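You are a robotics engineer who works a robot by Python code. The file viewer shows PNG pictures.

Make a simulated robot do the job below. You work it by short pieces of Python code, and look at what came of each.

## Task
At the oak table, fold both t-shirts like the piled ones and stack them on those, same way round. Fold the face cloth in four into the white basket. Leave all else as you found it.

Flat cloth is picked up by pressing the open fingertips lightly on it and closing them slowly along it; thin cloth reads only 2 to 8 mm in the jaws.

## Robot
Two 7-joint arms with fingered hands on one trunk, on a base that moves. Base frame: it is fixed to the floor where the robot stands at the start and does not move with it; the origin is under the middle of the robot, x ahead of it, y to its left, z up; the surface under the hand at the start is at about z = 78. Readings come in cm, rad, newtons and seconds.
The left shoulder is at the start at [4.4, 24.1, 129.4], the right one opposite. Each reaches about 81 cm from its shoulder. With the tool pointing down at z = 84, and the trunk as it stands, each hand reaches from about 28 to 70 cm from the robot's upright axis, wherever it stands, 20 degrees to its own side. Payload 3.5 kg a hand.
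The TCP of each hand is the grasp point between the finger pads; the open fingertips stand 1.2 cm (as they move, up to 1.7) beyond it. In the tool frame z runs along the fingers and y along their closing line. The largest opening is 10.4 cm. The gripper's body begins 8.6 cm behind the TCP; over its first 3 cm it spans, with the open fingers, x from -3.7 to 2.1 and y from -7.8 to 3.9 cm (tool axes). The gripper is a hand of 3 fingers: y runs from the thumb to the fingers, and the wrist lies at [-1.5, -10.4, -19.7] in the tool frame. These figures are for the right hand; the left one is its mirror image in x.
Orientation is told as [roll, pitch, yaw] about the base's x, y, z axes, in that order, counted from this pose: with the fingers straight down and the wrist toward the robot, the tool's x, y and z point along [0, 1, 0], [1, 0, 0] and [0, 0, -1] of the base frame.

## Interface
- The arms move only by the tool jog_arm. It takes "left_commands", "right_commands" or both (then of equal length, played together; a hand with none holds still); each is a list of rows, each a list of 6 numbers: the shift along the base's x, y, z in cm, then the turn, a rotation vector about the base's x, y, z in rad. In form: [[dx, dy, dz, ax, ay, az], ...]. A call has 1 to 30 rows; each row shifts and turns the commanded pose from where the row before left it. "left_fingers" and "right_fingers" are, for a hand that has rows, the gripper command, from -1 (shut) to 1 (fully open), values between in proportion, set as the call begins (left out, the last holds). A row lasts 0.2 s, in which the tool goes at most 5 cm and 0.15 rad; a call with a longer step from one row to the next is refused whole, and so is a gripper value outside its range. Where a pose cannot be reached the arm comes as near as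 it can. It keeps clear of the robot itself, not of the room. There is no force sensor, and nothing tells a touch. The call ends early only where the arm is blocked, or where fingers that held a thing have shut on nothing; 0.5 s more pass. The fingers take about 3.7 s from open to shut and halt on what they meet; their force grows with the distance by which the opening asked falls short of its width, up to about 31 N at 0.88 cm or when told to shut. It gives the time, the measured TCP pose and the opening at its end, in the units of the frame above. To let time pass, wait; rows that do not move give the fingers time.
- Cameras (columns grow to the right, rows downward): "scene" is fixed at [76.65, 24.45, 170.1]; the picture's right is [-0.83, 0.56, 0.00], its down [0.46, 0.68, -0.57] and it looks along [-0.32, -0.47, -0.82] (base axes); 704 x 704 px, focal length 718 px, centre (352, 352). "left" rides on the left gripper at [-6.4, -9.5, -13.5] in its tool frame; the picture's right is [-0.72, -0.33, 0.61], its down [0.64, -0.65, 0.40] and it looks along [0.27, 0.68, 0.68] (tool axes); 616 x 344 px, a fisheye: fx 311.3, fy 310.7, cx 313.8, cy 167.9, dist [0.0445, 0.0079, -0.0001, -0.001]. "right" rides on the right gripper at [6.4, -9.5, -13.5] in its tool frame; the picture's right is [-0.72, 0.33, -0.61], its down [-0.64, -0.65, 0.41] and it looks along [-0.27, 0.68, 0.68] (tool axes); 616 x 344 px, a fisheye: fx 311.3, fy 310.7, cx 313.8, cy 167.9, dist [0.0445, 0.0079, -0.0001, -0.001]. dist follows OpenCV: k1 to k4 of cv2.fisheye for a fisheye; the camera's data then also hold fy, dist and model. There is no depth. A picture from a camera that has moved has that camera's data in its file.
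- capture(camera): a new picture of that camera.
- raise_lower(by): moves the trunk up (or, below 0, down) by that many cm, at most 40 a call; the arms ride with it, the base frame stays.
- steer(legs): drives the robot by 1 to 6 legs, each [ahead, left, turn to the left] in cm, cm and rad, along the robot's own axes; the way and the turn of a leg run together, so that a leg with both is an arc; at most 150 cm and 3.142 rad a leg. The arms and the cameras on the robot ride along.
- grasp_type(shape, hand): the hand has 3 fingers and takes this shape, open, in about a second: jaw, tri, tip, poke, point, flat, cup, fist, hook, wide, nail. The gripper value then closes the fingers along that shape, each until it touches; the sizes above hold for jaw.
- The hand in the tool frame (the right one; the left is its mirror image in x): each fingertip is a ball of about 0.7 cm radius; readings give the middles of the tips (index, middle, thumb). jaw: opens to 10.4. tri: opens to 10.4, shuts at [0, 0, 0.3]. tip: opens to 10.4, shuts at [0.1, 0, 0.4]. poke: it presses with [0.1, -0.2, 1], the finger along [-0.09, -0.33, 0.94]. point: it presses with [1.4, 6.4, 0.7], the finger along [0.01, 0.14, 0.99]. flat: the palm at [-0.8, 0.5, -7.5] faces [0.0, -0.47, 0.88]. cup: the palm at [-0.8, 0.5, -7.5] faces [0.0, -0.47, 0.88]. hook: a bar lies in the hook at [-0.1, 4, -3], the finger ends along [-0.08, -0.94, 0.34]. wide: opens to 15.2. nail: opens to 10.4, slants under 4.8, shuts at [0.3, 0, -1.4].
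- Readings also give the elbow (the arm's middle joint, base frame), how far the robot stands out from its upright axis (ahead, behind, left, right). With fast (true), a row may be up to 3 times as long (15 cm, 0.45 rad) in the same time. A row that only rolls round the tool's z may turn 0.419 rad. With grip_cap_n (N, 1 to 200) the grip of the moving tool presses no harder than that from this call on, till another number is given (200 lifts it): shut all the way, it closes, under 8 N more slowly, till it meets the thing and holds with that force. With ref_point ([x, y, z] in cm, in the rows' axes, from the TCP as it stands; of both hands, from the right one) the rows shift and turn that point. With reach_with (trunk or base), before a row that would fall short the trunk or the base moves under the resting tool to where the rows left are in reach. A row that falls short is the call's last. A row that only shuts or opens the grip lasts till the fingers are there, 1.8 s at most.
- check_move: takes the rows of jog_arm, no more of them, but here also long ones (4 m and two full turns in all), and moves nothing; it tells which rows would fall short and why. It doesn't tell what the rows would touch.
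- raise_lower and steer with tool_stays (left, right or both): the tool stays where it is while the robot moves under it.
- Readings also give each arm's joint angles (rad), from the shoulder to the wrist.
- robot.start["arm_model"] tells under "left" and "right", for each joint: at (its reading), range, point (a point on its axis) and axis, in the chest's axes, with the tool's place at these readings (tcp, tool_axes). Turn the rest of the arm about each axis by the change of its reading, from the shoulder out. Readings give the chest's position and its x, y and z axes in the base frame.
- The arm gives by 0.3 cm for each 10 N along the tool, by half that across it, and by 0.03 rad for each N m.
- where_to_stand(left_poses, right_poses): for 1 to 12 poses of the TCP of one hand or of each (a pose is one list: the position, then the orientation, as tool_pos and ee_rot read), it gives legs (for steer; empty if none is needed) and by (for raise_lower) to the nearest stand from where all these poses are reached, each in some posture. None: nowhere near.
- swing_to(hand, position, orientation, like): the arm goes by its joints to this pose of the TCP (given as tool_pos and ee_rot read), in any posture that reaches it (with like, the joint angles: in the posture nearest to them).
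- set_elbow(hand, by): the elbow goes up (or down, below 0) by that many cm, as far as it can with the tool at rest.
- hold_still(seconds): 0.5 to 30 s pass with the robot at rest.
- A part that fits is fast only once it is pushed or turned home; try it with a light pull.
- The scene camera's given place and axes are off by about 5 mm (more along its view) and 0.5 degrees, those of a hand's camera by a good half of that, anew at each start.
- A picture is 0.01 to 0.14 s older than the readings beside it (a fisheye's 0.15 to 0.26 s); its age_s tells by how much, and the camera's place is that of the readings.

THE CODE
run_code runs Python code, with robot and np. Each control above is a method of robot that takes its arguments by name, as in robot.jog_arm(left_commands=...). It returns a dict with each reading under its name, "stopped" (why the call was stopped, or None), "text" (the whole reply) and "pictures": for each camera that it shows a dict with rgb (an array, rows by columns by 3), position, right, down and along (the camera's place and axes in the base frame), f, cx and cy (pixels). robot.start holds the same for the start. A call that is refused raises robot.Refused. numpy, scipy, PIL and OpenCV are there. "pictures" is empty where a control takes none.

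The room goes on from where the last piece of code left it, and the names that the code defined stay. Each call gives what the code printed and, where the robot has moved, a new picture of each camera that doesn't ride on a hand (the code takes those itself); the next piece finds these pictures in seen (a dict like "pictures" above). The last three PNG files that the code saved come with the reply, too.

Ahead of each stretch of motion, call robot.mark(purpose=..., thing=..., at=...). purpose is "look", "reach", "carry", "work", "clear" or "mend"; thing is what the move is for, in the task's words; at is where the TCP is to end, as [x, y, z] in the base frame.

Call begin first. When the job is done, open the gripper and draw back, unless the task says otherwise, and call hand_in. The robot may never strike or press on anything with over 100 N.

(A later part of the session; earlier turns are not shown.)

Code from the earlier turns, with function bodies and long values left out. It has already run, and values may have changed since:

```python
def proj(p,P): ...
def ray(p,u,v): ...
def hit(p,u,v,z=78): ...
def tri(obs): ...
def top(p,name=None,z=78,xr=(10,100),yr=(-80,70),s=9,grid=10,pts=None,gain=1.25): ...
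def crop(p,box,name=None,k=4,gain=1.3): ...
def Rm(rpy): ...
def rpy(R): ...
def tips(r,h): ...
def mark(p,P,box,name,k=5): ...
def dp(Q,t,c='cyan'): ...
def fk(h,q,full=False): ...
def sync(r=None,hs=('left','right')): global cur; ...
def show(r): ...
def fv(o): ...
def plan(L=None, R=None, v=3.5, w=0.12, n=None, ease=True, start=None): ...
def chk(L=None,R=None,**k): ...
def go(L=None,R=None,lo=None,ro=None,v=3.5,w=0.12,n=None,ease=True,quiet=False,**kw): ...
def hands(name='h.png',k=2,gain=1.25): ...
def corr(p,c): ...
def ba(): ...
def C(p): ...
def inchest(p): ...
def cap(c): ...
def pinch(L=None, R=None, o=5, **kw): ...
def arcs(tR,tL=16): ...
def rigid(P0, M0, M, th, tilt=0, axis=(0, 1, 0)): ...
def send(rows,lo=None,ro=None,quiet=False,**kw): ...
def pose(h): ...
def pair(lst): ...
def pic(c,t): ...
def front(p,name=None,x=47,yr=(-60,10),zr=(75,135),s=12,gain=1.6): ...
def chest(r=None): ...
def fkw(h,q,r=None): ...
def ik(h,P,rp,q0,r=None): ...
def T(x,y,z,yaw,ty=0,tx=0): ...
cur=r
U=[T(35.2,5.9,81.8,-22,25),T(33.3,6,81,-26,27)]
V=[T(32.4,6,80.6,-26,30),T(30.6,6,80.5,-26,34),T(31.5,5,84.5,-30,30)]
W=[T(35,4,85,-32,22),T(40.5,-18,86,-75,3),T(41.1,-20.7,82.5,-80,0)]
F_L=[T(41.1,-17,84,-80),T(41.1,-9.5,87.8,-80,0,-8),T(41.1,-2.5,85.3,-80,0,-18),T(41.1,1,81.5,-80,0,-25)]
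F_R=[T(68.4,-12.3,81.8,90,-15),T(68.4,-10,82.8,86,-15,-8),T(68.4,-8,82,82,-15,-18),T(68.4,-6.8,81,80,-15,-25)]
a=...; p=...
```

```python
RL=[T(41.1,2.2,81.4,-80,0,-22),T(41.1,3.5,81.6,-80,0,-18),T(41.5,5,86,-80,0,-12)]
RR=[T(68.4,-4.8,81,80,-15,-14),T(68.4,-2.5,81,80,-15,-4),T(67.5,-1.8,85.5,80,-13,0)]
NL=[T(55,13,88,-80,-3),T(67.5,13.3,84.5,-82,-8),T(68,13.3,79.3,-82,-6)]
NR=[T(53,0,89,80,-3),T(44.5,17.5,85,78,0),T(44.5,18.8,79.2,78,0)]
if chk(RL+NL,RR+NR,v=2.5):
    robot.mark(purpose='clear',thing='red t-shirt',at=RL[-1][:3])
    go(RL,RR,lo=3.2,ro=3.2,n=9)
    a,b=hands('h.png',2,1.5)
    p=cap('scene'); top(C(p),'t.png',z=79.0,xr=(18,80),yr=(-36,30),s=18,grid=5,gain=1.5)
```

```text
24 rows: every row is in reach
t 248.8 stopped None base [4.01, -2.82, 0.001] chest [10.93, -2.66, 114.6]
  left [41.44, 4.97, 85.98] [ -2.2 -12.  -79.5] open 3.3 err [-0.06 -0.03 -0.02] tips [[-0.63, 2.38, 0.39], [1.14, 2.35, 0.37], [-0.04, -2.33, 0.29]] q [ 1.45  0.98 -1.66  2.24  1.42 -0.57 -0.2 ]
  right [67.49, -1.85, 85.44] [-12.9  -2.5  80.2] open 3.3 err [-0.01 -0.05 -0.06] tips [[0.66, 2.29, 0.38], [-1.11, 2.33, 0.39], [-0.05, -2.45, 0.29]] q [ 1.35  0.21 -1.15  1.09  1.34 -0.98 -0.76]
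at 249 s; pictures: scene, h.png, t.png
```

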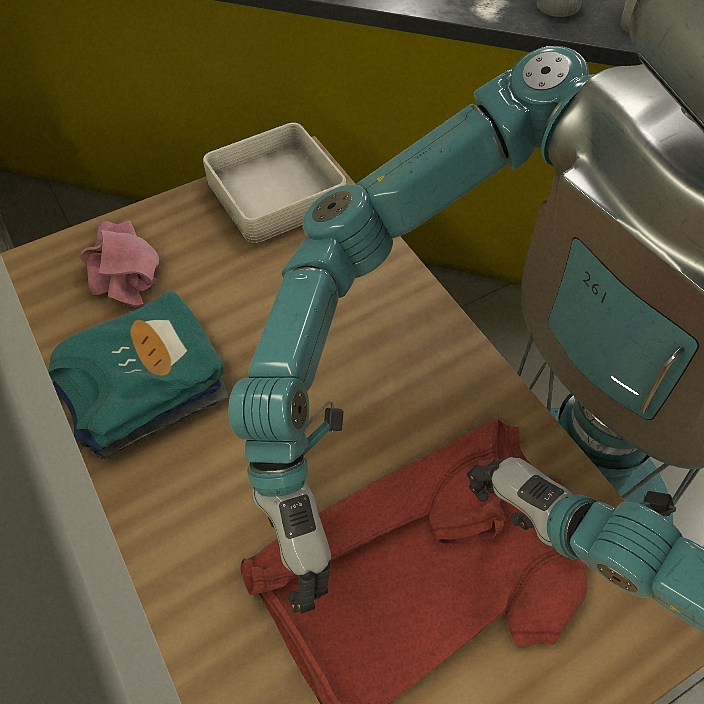

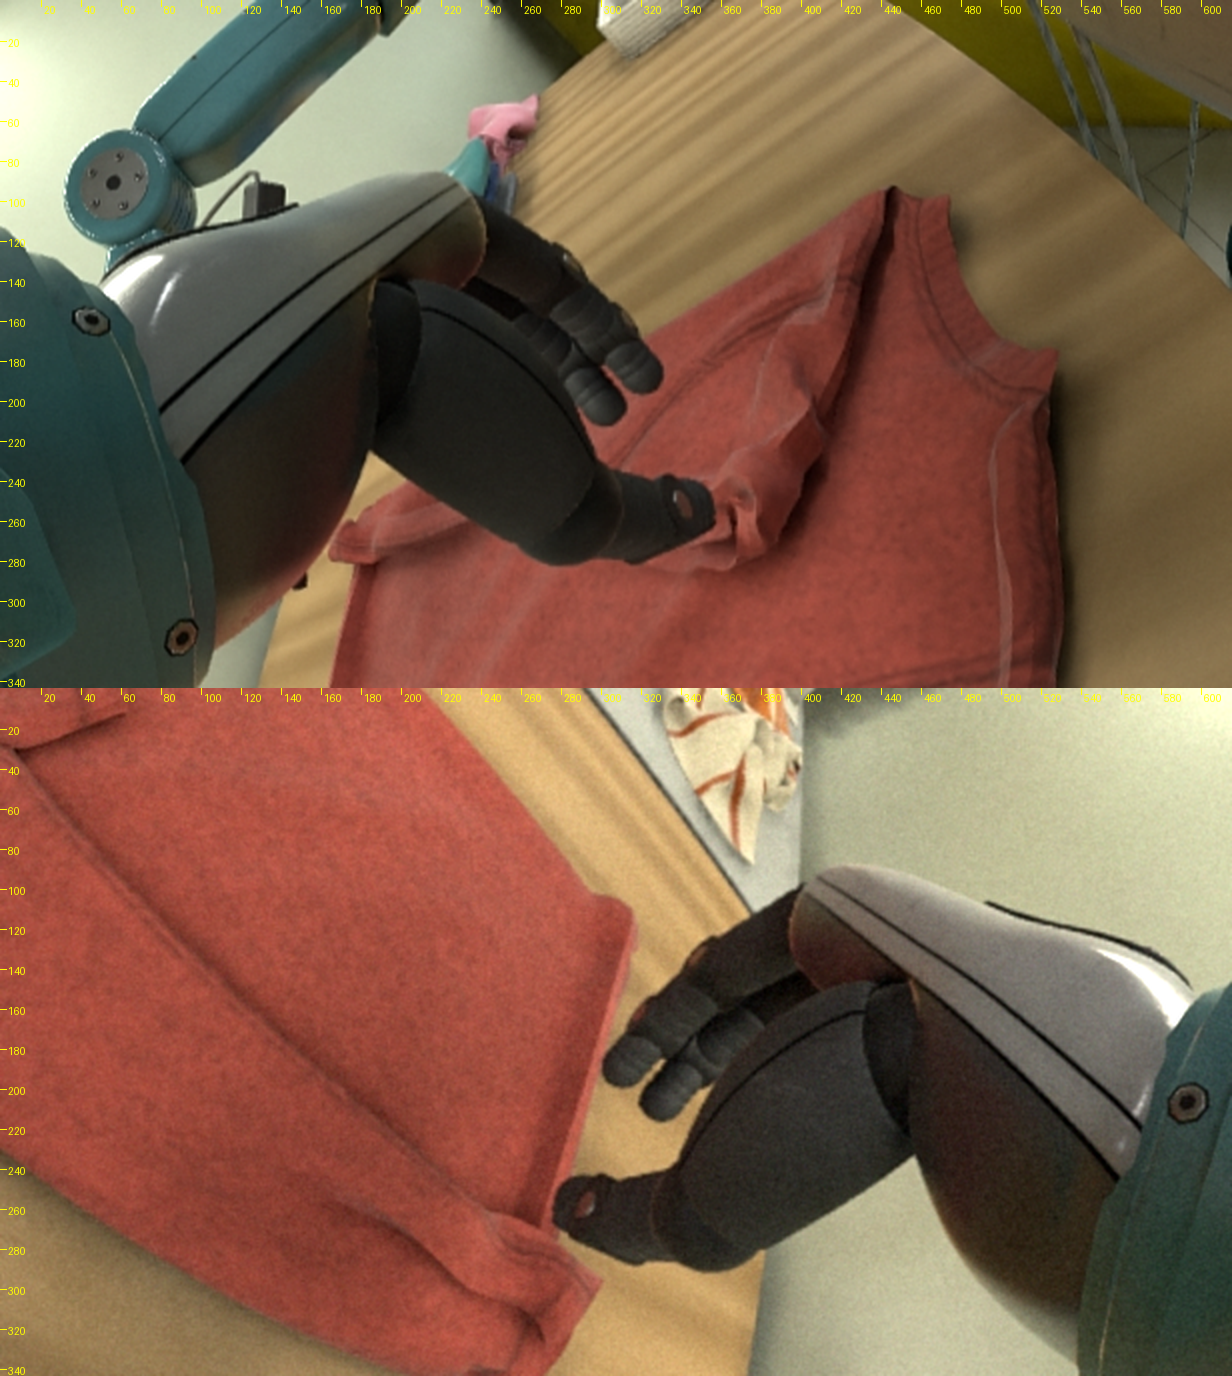

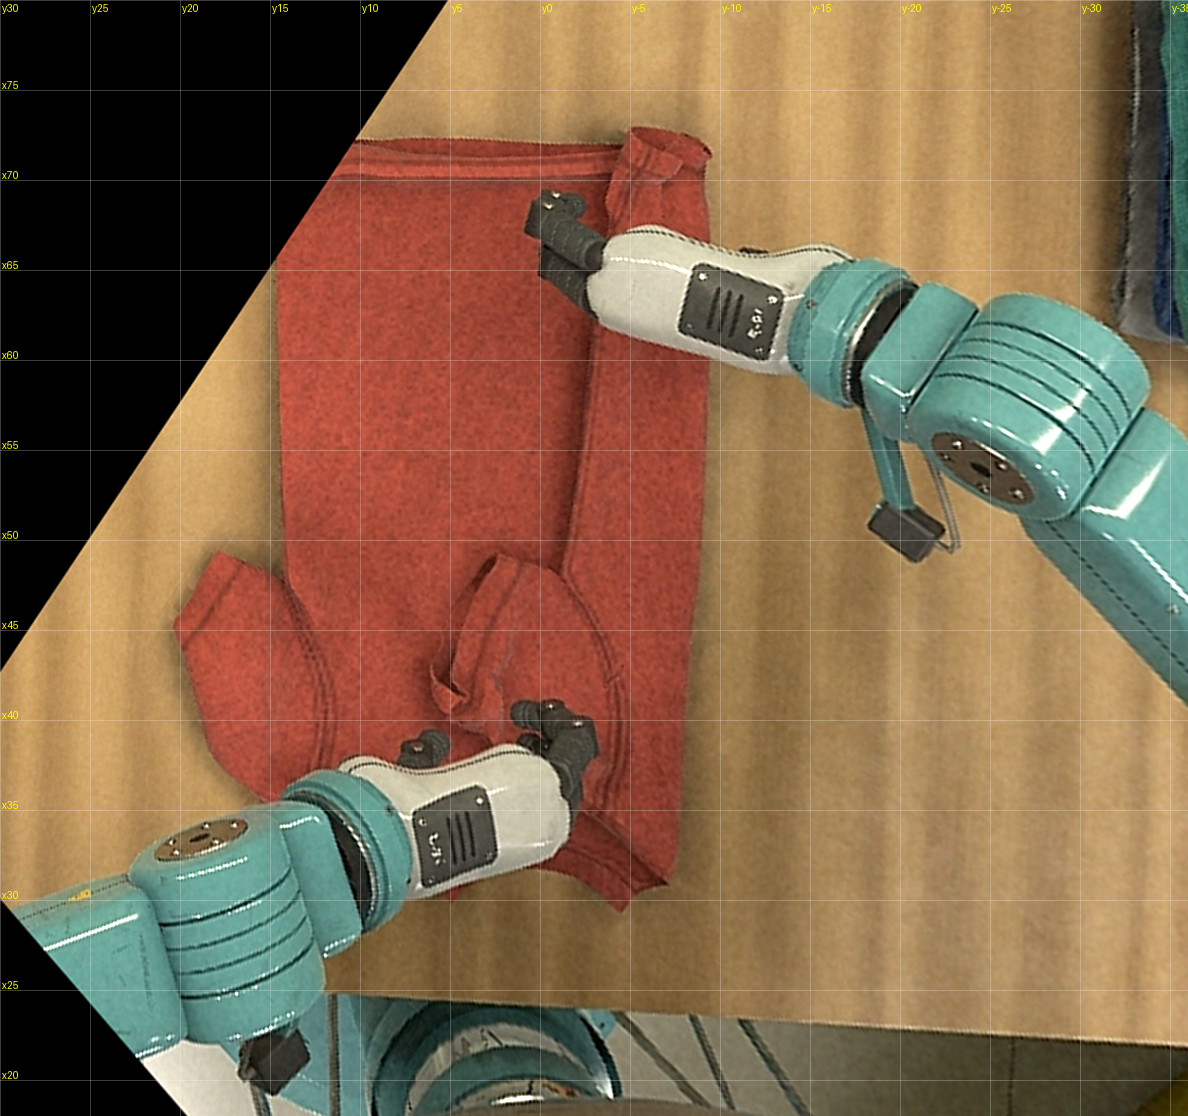

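```python
NL=[T(54,13,88,-82,-3),T(66.5,13.4,83.5,-85,-6)]
NR=[T(52,0,89,80,-3),T(40.5,17.5,83.5,80,0)]
GL=[T(67,13.4,79.2,-85,-5),T(67.2,11,79.2,-85,-5)]; GR=[T(40.5,17.9,79.15,80),T(40.1,15.5,79.15,80)]
F_L=[T(67.2,10.6,81.6,-85,-8),T(67.2,8.4,82.8,-83,-10,8),T(67.2,6.3,82,-81,-12,18),T(67.2,5.1,81,-80,-12,25)]
F_R=[T(40.1,14.6,83,80),T(40.1,10,85,80,0,8),T(40.1,6,84,80,0,18),T(40.1,3.6,82.4,80,0,25)]
if chk(NL+GL+F_L,NR+GR+F_R):
    robot.mark(purpose='reach',thing='red t-shirt',at=GL[0][:3])
    go(NL,NR,lo=5,ro=5); print(cur['left_elbow'],cur['right_elbow'])
    a,b=hands('h.png',2,1.5)
    ta=np.array(tips(cur,'left')); tb=np.array(tips(cur,'right')); print(ta.round(1),tb.round(1))
    top(C(a),'t.png',z=78.7,xr=(55,80),yr=(-5,25),s=20,grid=5,gain=1.4)
    top(C(b),'t2.png',z=78.7,xr=(28,53),yr=(0,30),s=20,grid=5,gain=1.4)
```

```text
20 rows: every row is in reach
t 251.9 stopped None base [4.01, -2.83, 0.001] chest [10.96, -2.65, 114.56]
  left [66.44, 13.36, 83.39] [  5.6  -0.6 -85.3] open 4.93 err [-0.06 -0.04 -0.11] tips [[-0.6, 3.18, 0.39], [1.08, 3.16, 0.38], [0.0, -3.35, 0.23]] q [ 1.5   0.53 -1.49  1.01  1.99 -1.04 -1.24]
  right [40.51, 17.52, 83.36] [-0.3 -0.2 79.9] open 4.9 err [ 0.01  0.02 -0.14] tips [[0.64, 3.2, 0.29], [-1.18, 3.11, 0.37], [-0.08, -3.29, 0.3]] q [ 1.3  -0.09 -1.51  1.6   0.94 -1.05  0.3 ]
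[39.5, 34.2, 107.7] [39.8, -21.0, 101.3]
[[66.1 10.1 83. ]
 [67.8 10.3 83.1]
 [66.2 16.7 83.1]] [[40.4 20.8 83.1]
 [42.2 20.4 83. ]
 [40.  14.3 83.1]]
at 252 s; pictures: scene, h.png, t.png, t2.png
```

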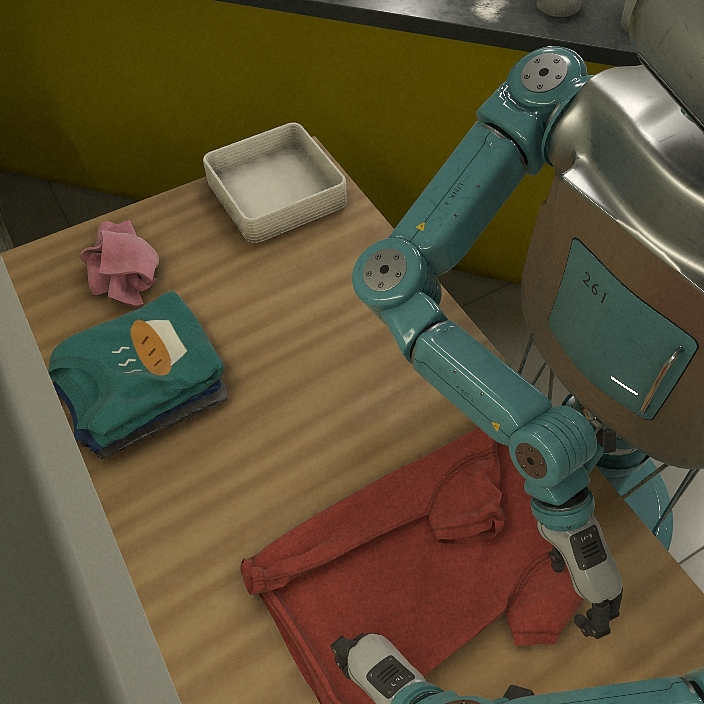

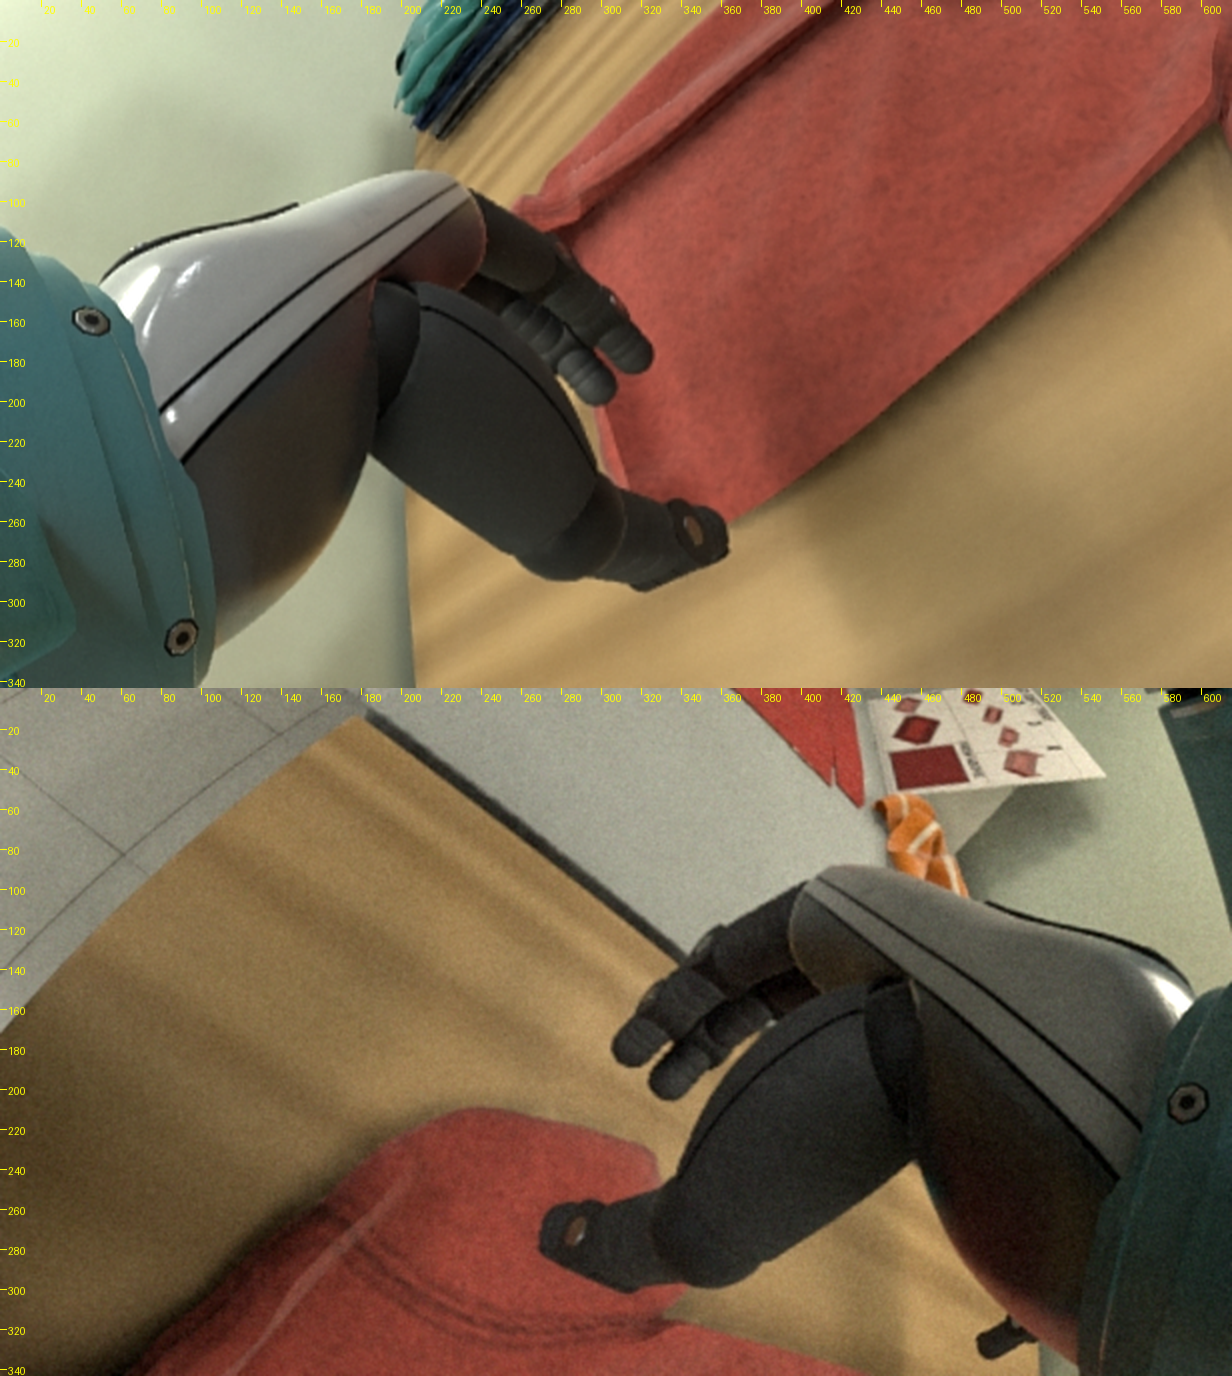

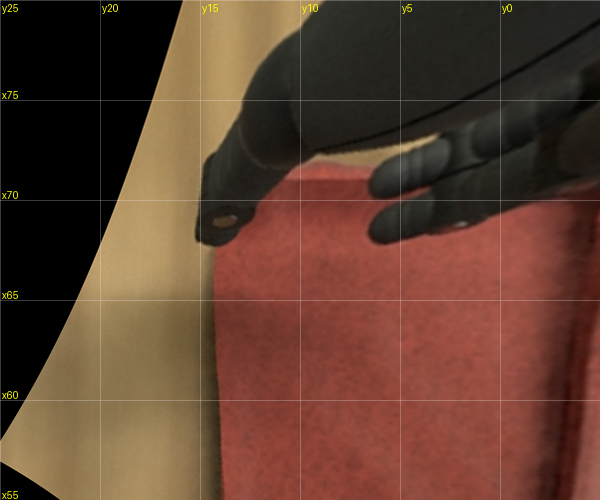

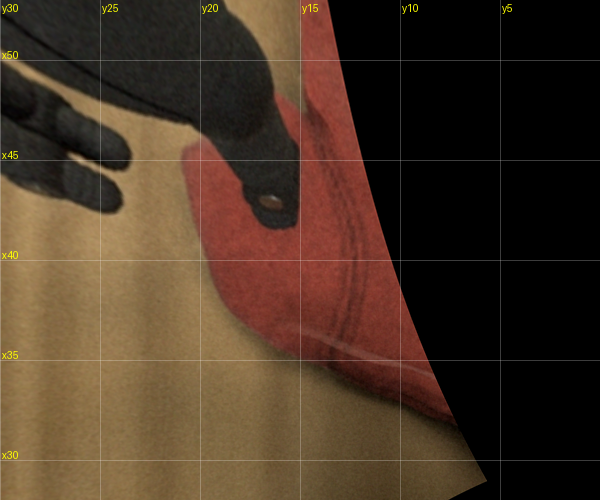

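```python
go([T(67,13.3,79.2,-85,-5)],[T(40.3,18.3,79.15,80)],n=4,quiet=True)
pinch([0.2,-2.4,0],[-0.4,-2.35,0],quiet=True)
F_R=[T(39.9,15,83,80),T(39.9,10,85.2,80,0,8),T(39.9,6,84.2,80,0,18),T(39.9,3.5,82.4,80,0,25)]
robot.mark(purpose='work',thing='red t-shirt',at=F_R[-1][:3])
if chk(F_L,F_R,v=2.2): go(F_L,F_R,v=2.2)
print(cur['left_elbow'],cur['right_elbow'])
a,b=hands('h.png',2,1.5)
p=cap('scene'); top(C(p),'t.png',z=79.2,xr=(18,80),yr=(-36,30),s=18,grid=5,gain=1.5)
```

```text
10 rows: every row is in reach
t 258.2 stopped None base [4.01, -2.82, 0.001] chest [10.94, -2.65, 114.57]
  left [67.17, 5.05, 80.97] [ 16.3  22.6 -79.3] open 0.0 err [-0.03 -0.05 -0.03] tips [[-0.67, -0.35, 0.15], [1.02, 0.32, 0.6], [0.23, -0.62, 0.27]] q [ 1.64  0.2  -1.79  1.03  1.53 -0.96 -0.66]
  right [39.91, 3.5, 82.33] [  4.7 -24.8  78.7] open 0.0 err [ 0.01  0.   -0.07] tips [[0.94, -0.1, 0.26], [-1.23, 0.07, 0.52], [-0.12, -1.14, 0.34]] q [ 1.06  0.61 -1.48  2.07  0.96 -0.48  0.05]
[42.7, 24.6, 110.1] [33.4, -41.7, 97.6]
at 258 s; pictures: scene, h.png, t.png
```

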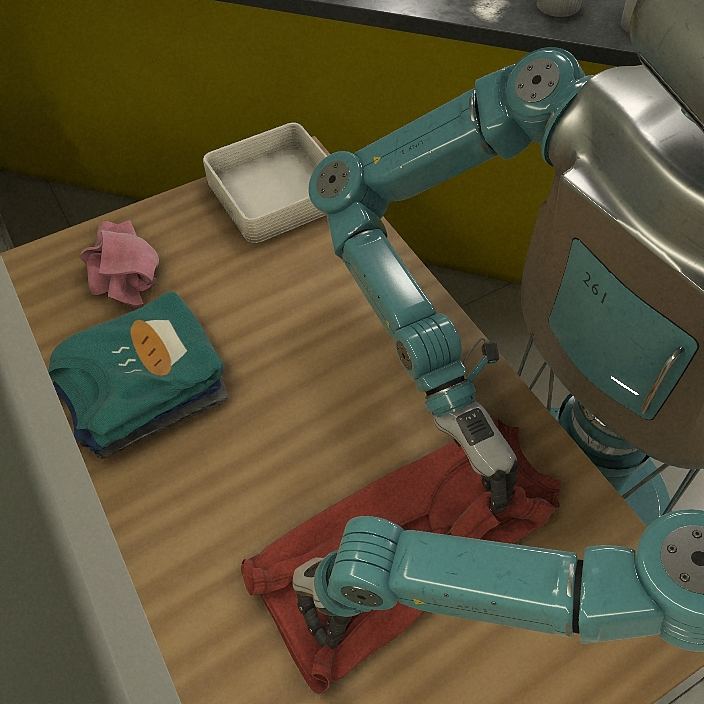

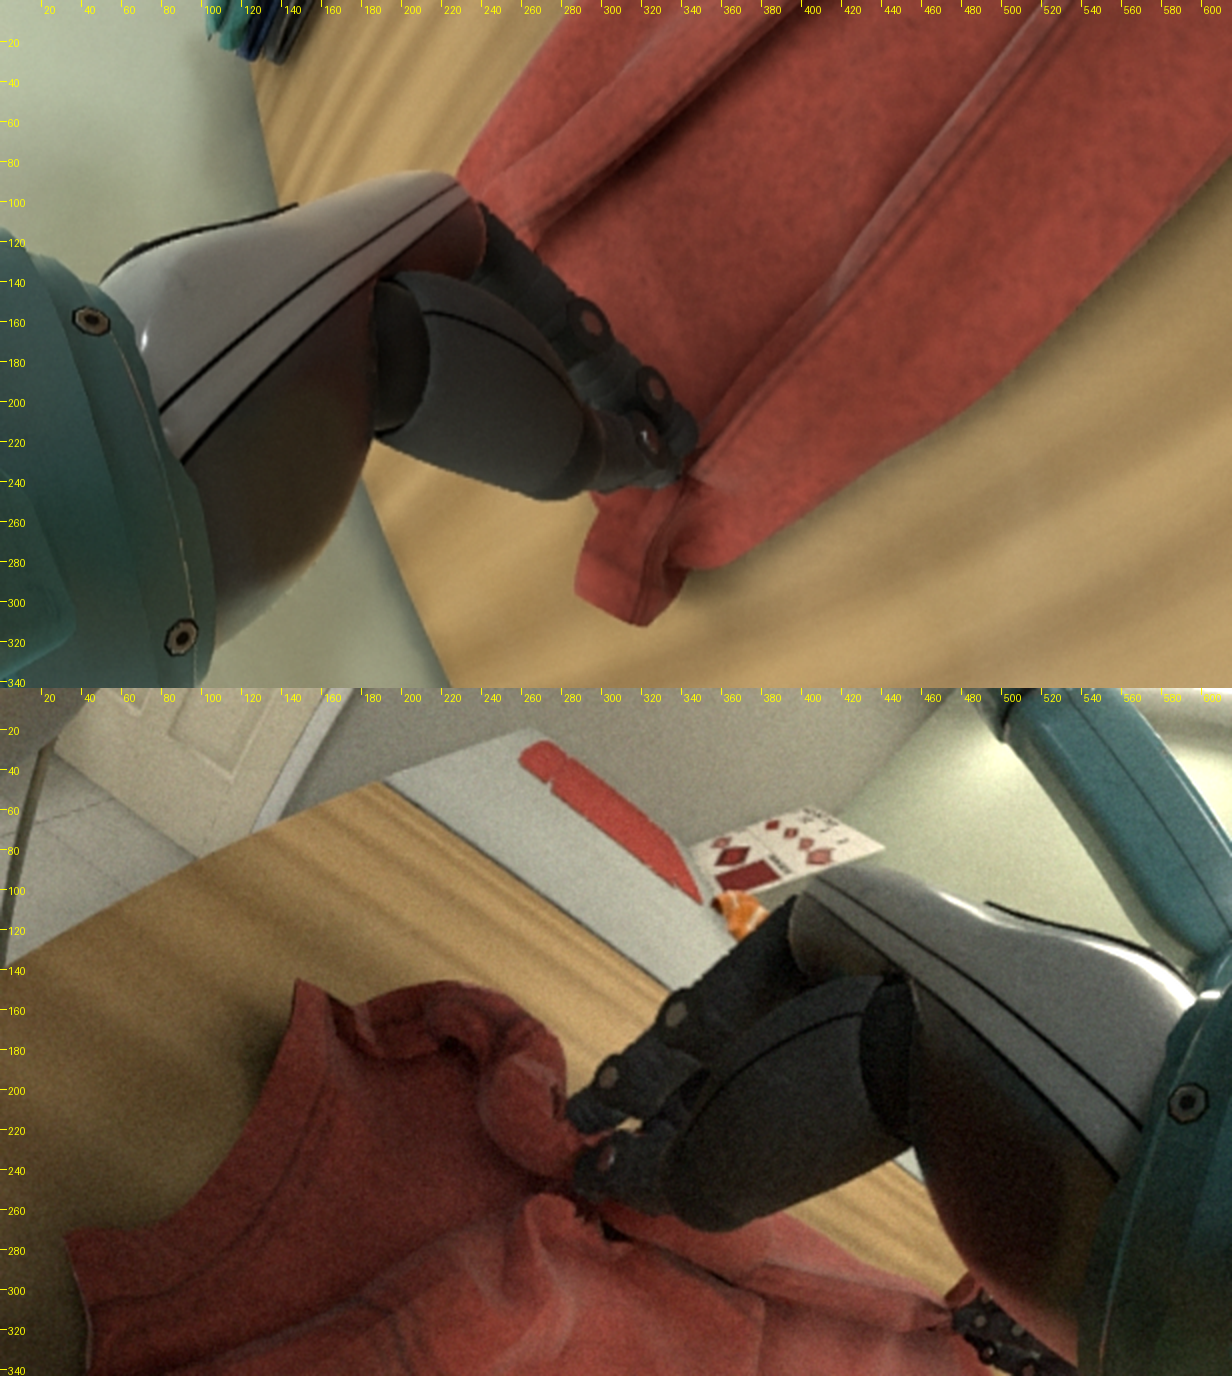

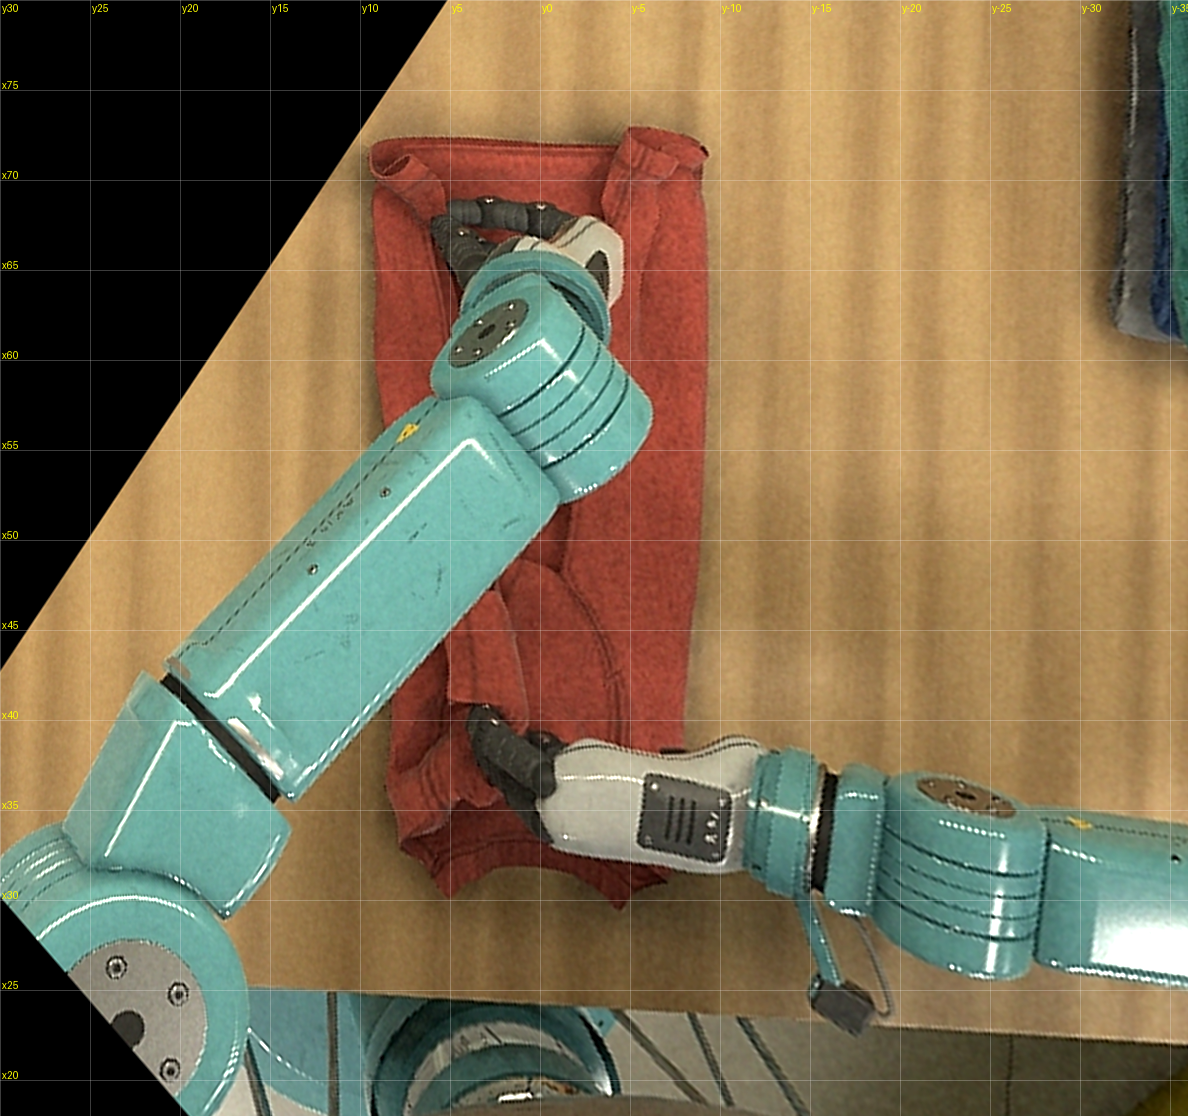

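```python
go([T(67.3,2.0,80.9,-80,-12,25)],[T(39.9,3.4,82.2,80,0,25)],n=4,quiet=True)
a,b=hands('h.png',2,1.5)
p=cap('scene'); top(C(p),'t.png',z=79.2,xr=(18,80),yr=(-36,30),s=18,grid=5,gain=1.5)
```

```text
at 260 s; pictures: scene, h.png, t.png
```

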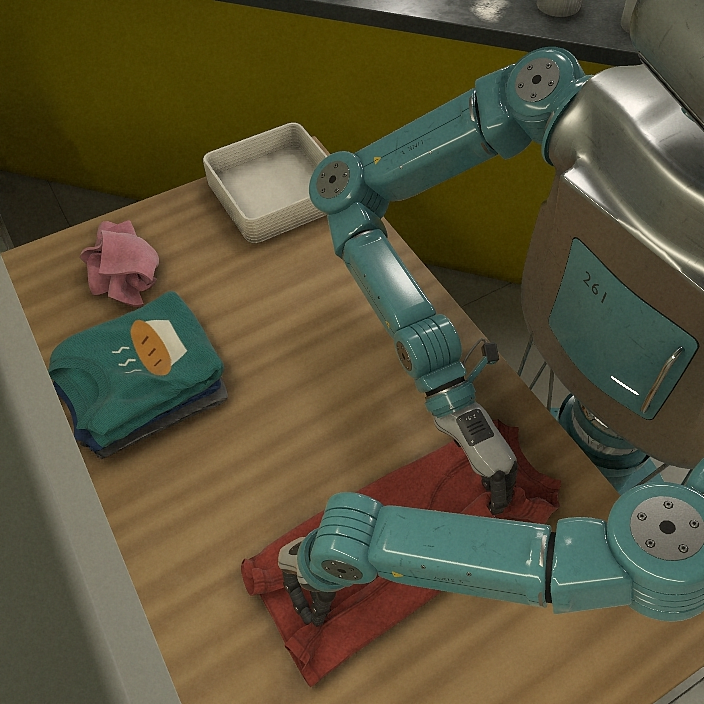

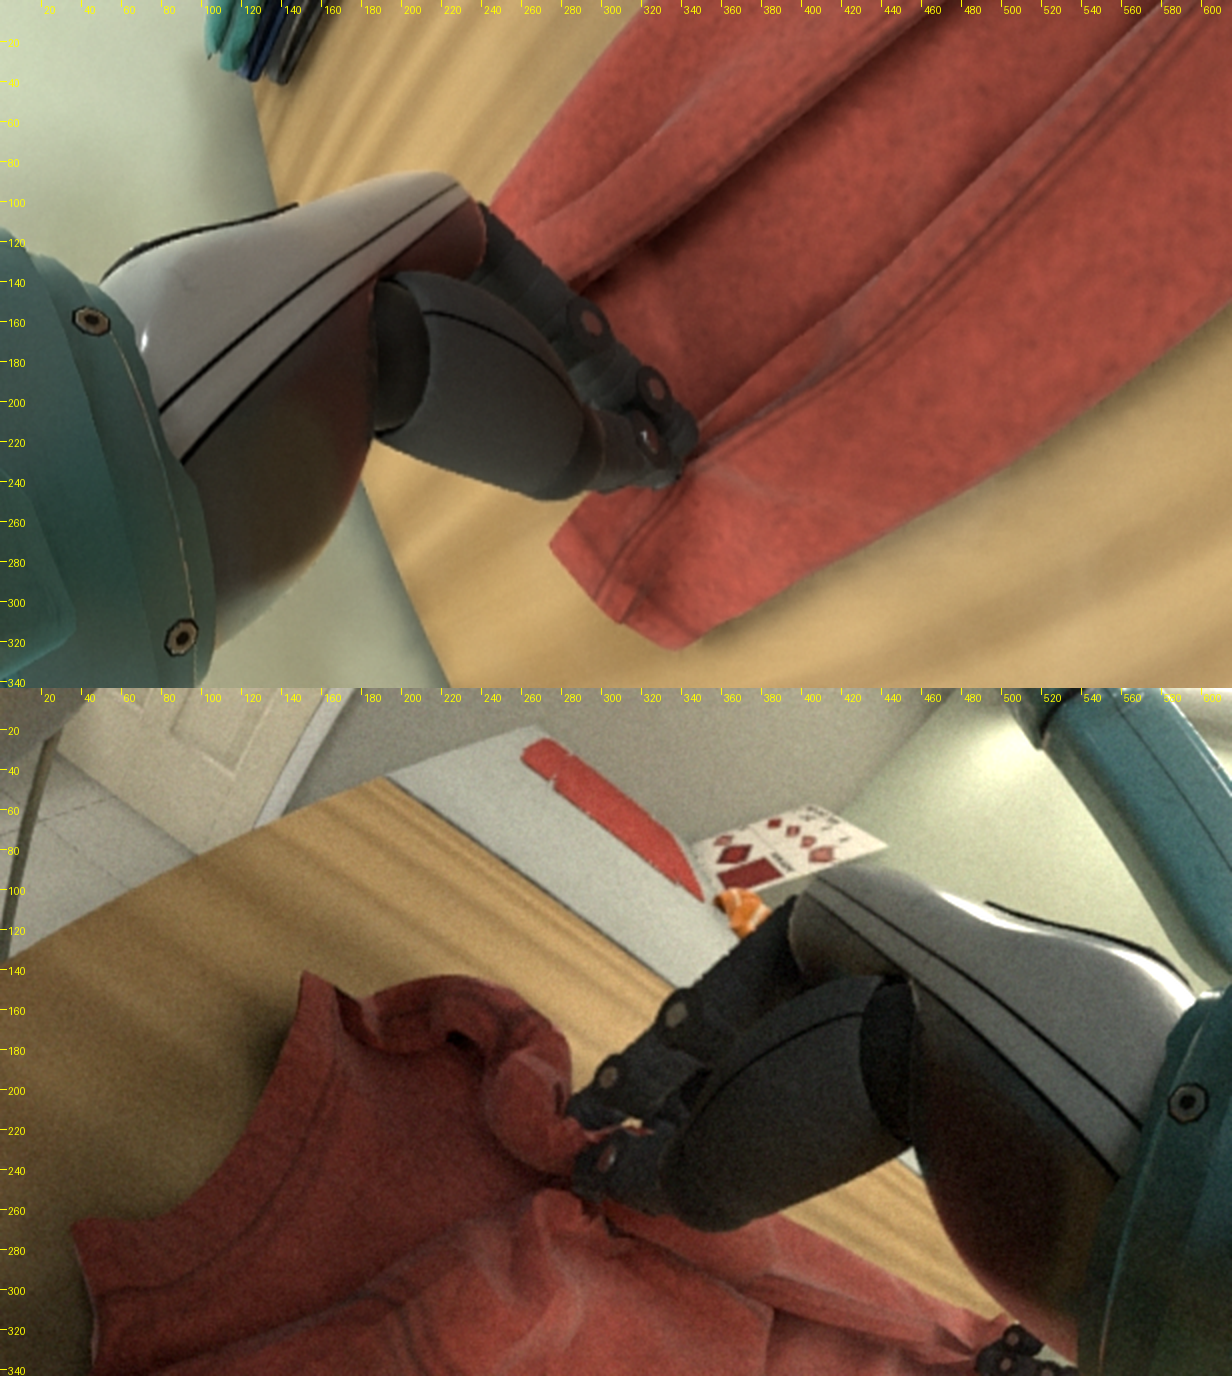

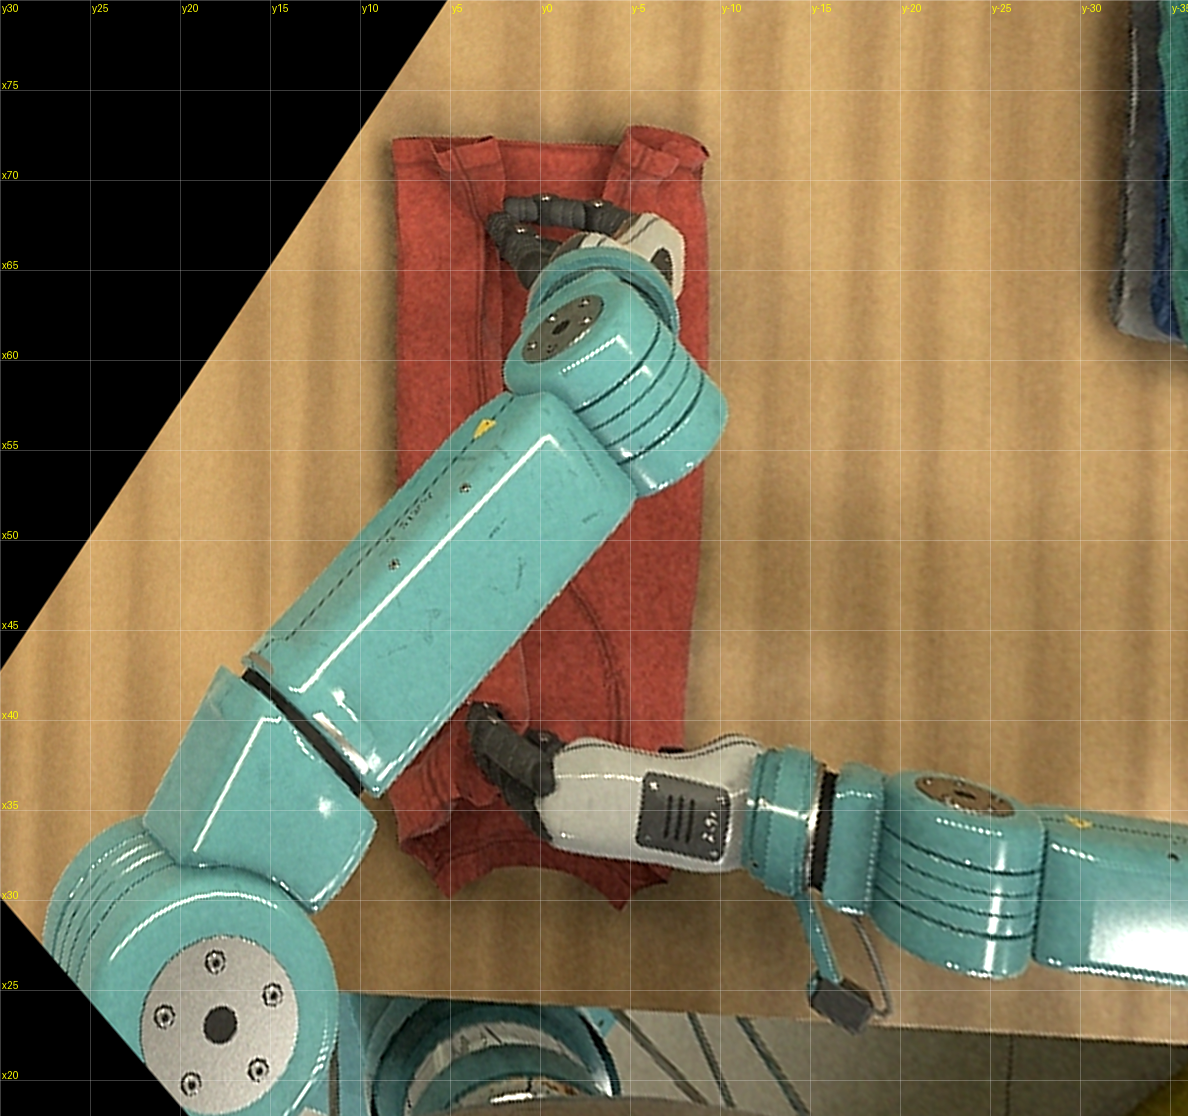

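```python
RL=[T(67.3,0.8,80.9,-80,-12,16),T(67.3,-0.3,81.3,-80,-12,8),T(67.5,0,85.5,-72,-12,0)]
RR=[T(39.9,1.8,82.0,80,0,23),T(39.9,-0.2,82.0,80,0,20),T(41,-2,86.5,74,0,12)]
NL=[T(69.5,4.5,86,-40,-8),T(70.5,5,84,-22,-5)]
NR=[T(56,-6,88,45,-3,3),T(70.5,-6.5,84,22,-5)]
if chk(RL+NL+[T(71,5,79.3,-22,-2)],RR+NR+[T(71,-6.5,79.3,22,-2)],v=2.5):
    robot.mark(purpose='clear',thing='red t-shirt',at=RR[-1][:3])
    go(RL,RR,lo=3.2,ro=3.2,n=9,quiet=True)
    a,b=hands('h.png',2,1.5)
    p=cap('scene'); top(C(p),'t.png',z=79.2,xr=(18,80),yr=(-36,30),s=18,grid=5,gain=1.5)
```

```text
21 rows: every row is in reach
at 262 s; pictures: scene, h.png, t.png
```

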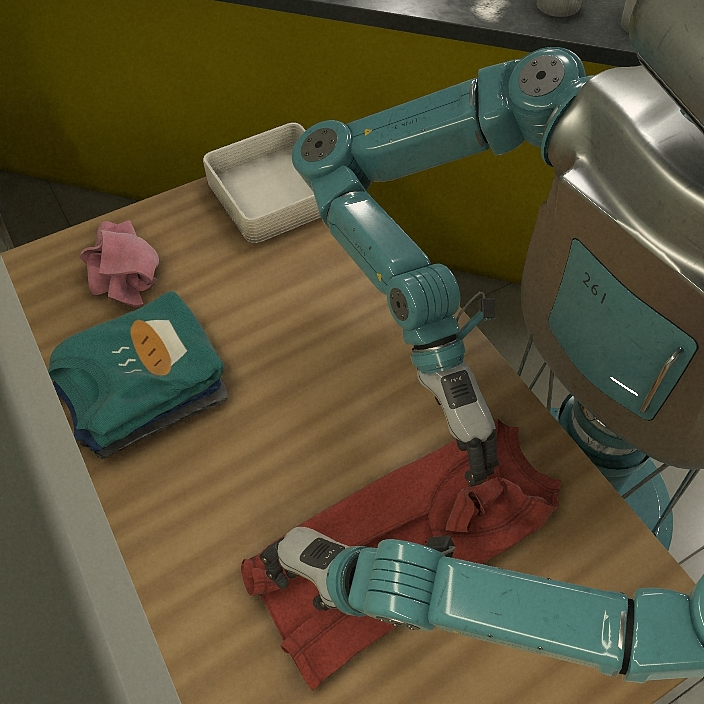

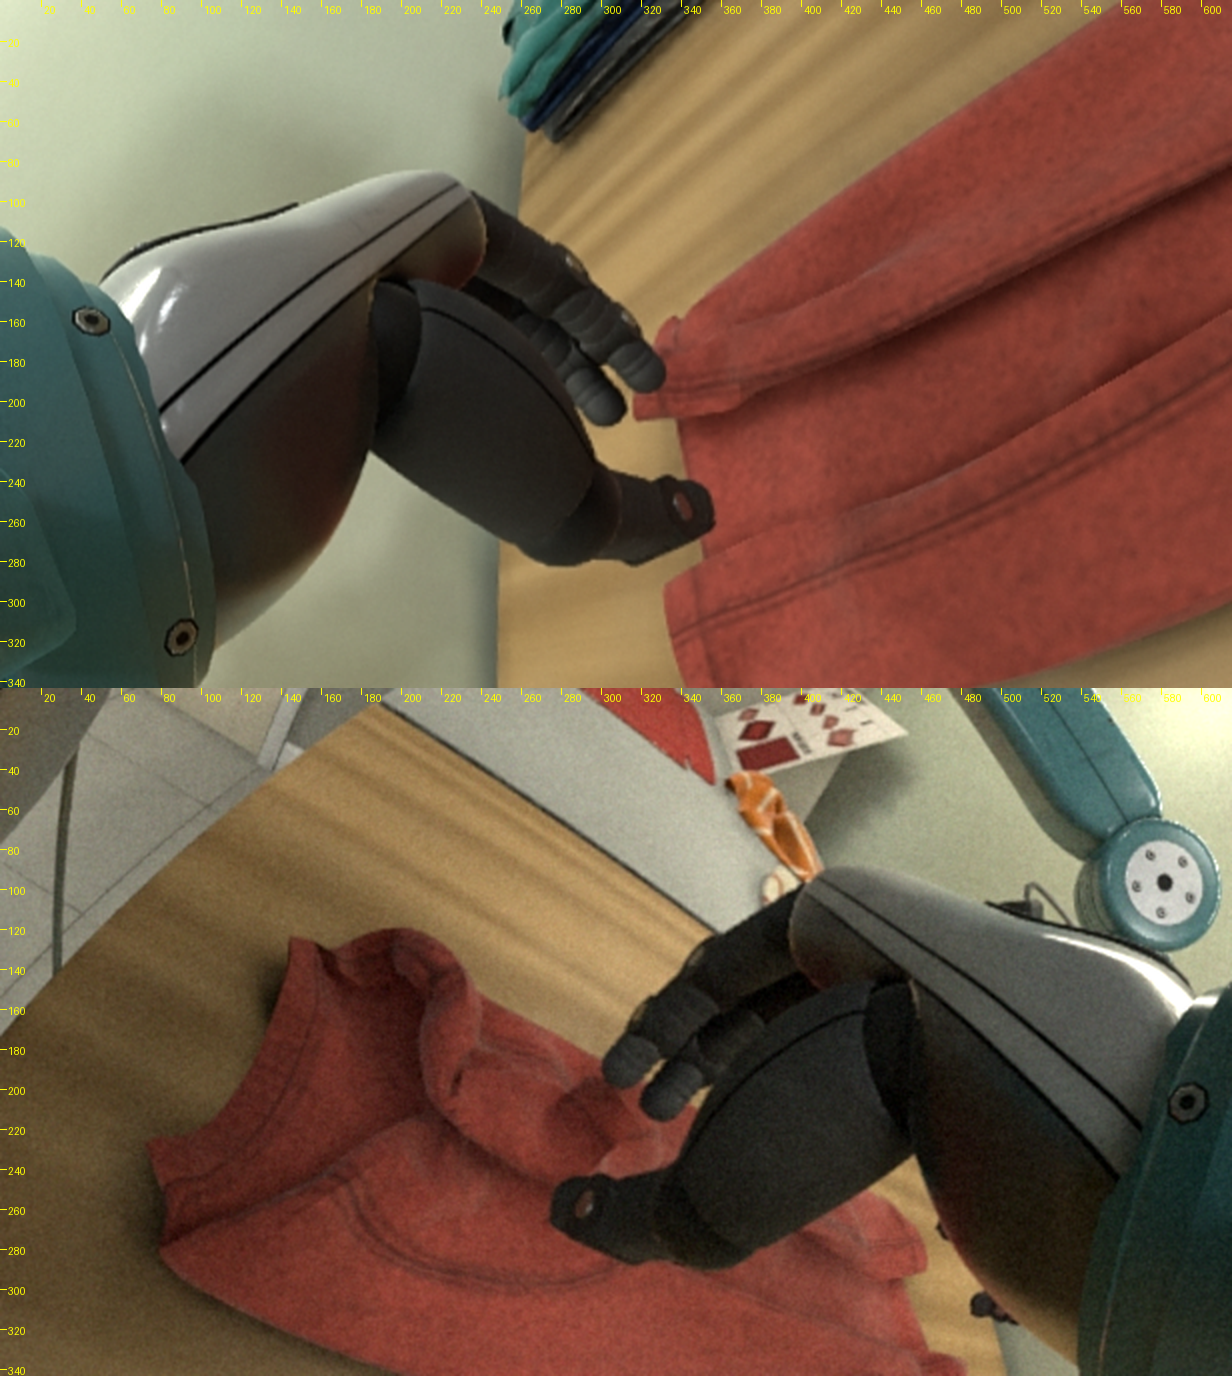

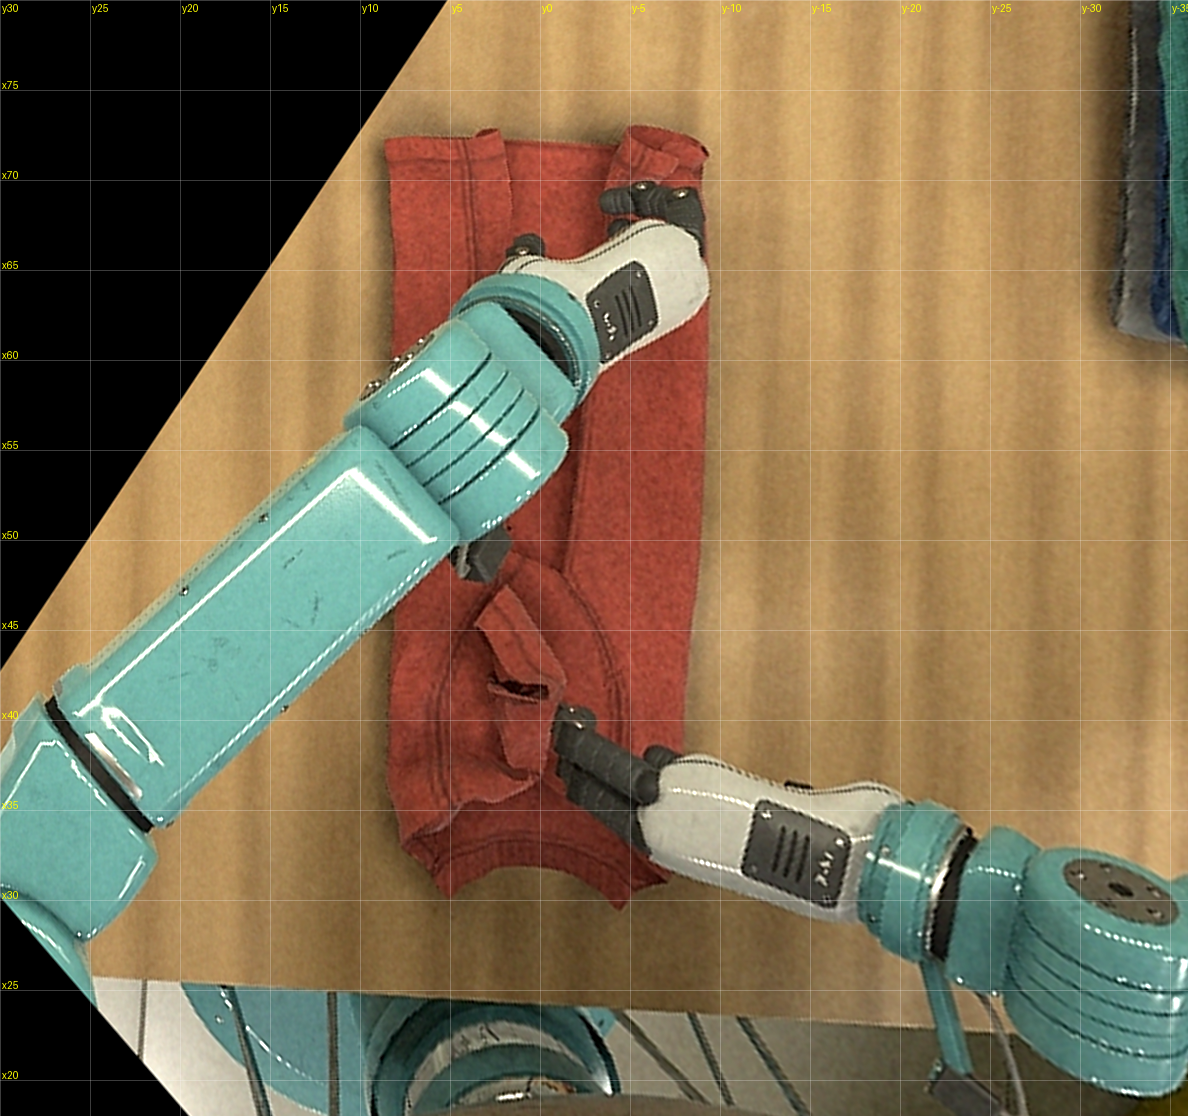

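```python
NL=[T(70,4.5,86,-40,-6),T(71,4.9,83.5,-17,0)]
NR=[T(56,-6,88,45,-2,3),T(71.2,-6.1,83.5,17,0)]
GL=[T(71.1,4.9,79.3,-17,2),T(68.8,5.6,79.3,-17,2)];GR=[T(71.4,-6.1,79.3,17,2),T(69.1,-6.8,79.3,17,2)]
arc=[(67.5,86,0),(62,92,-4),(52,94.5,-8),(43,91,-6),(38,86,0),(36.2,83,0)]
AL=[T(x,5.6+(69-x)*.02,z,-17-(69-x)*.4,t) for x,z,t in arc]; AR=[T(x+.2,-6.8+(69-x)*.02,z,17+(69-x)*.4,t) for x,z,t in arc]
chk(NL+GL+AL,NR+GR+AR)
if chk(NL+GL+AL[:3],NR+GR+AR[:3]):
    robot.mark(purpose='reach',thing='red t-shirt',at=GL[0][:3])
    go(NL,NR,lo=5,ro=5); print(cur['left_elbow'],cur['right_elbow'])
    a,b=hands('h.png',2,1.5)
    top(C(a),'t.png',z=79,xr=(55,80),yr=(-15,15),s=20,grid=5,gain=1.4)
    top(C(b),'t2.png',z=79,xr=(55,80),yr=(-15,15),s=20,grid=5,gain=1.4)
```

```text
26 rows: left hand would fall short: row 22, 23, 24, 25 (row 22: joint 4 at its end (1 is at the shoulder); short by 1.7 cm and 0.017 rad; the last pose is in reach with the trunk moved by 5.0 cm; with reach_with the robot looks for a place from which the rows are in reach)
right hand would fall short: row 24, 25, 26 (row 24: the arm would meet the robot's body; short by 1.8 cm and 0.035 rad; the last pose is in reach with the trunk moved by 5.0 cm; with reach_with the robot looks for a place from which the rows are in reach)
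20 rows: every row is in reach
t 264.8 stopped None base [4.01, -2.82, 0.001] chest [10.91, -2.65, 114.61]
  left [70.91, 4.85, 83.38] [ -0.3  -0.3 -17. ] open 4.86 err [-0.09 -0.05 -0.12] tips [[-0.61, 3.2, 0.44], [1.11, 3.2, 0.39], [-0.07, -3.34, 0.24]] q [ 1.63  0.32 -1.76  1.2   1.07 -0.81  0.83]
  right [71.25, -6.05, 83.4] [ 0.  -0.3 17.1] open 4.93 err [ 0.05  0.05 -0.1 ] tips [[0.53, 3.23, 0.39], [-1.04, 3.26, 0.47], [-0.07, -3.3, 0.27]] q [ 1.4   0.2  -1.32  1.1   0.79 -1.03  0.67]
[42.0, 28.5, 110.1] [41.4, -29.9, 104.4]
at 265 s; pictures: scene, h.png, t.png, t2.png
```

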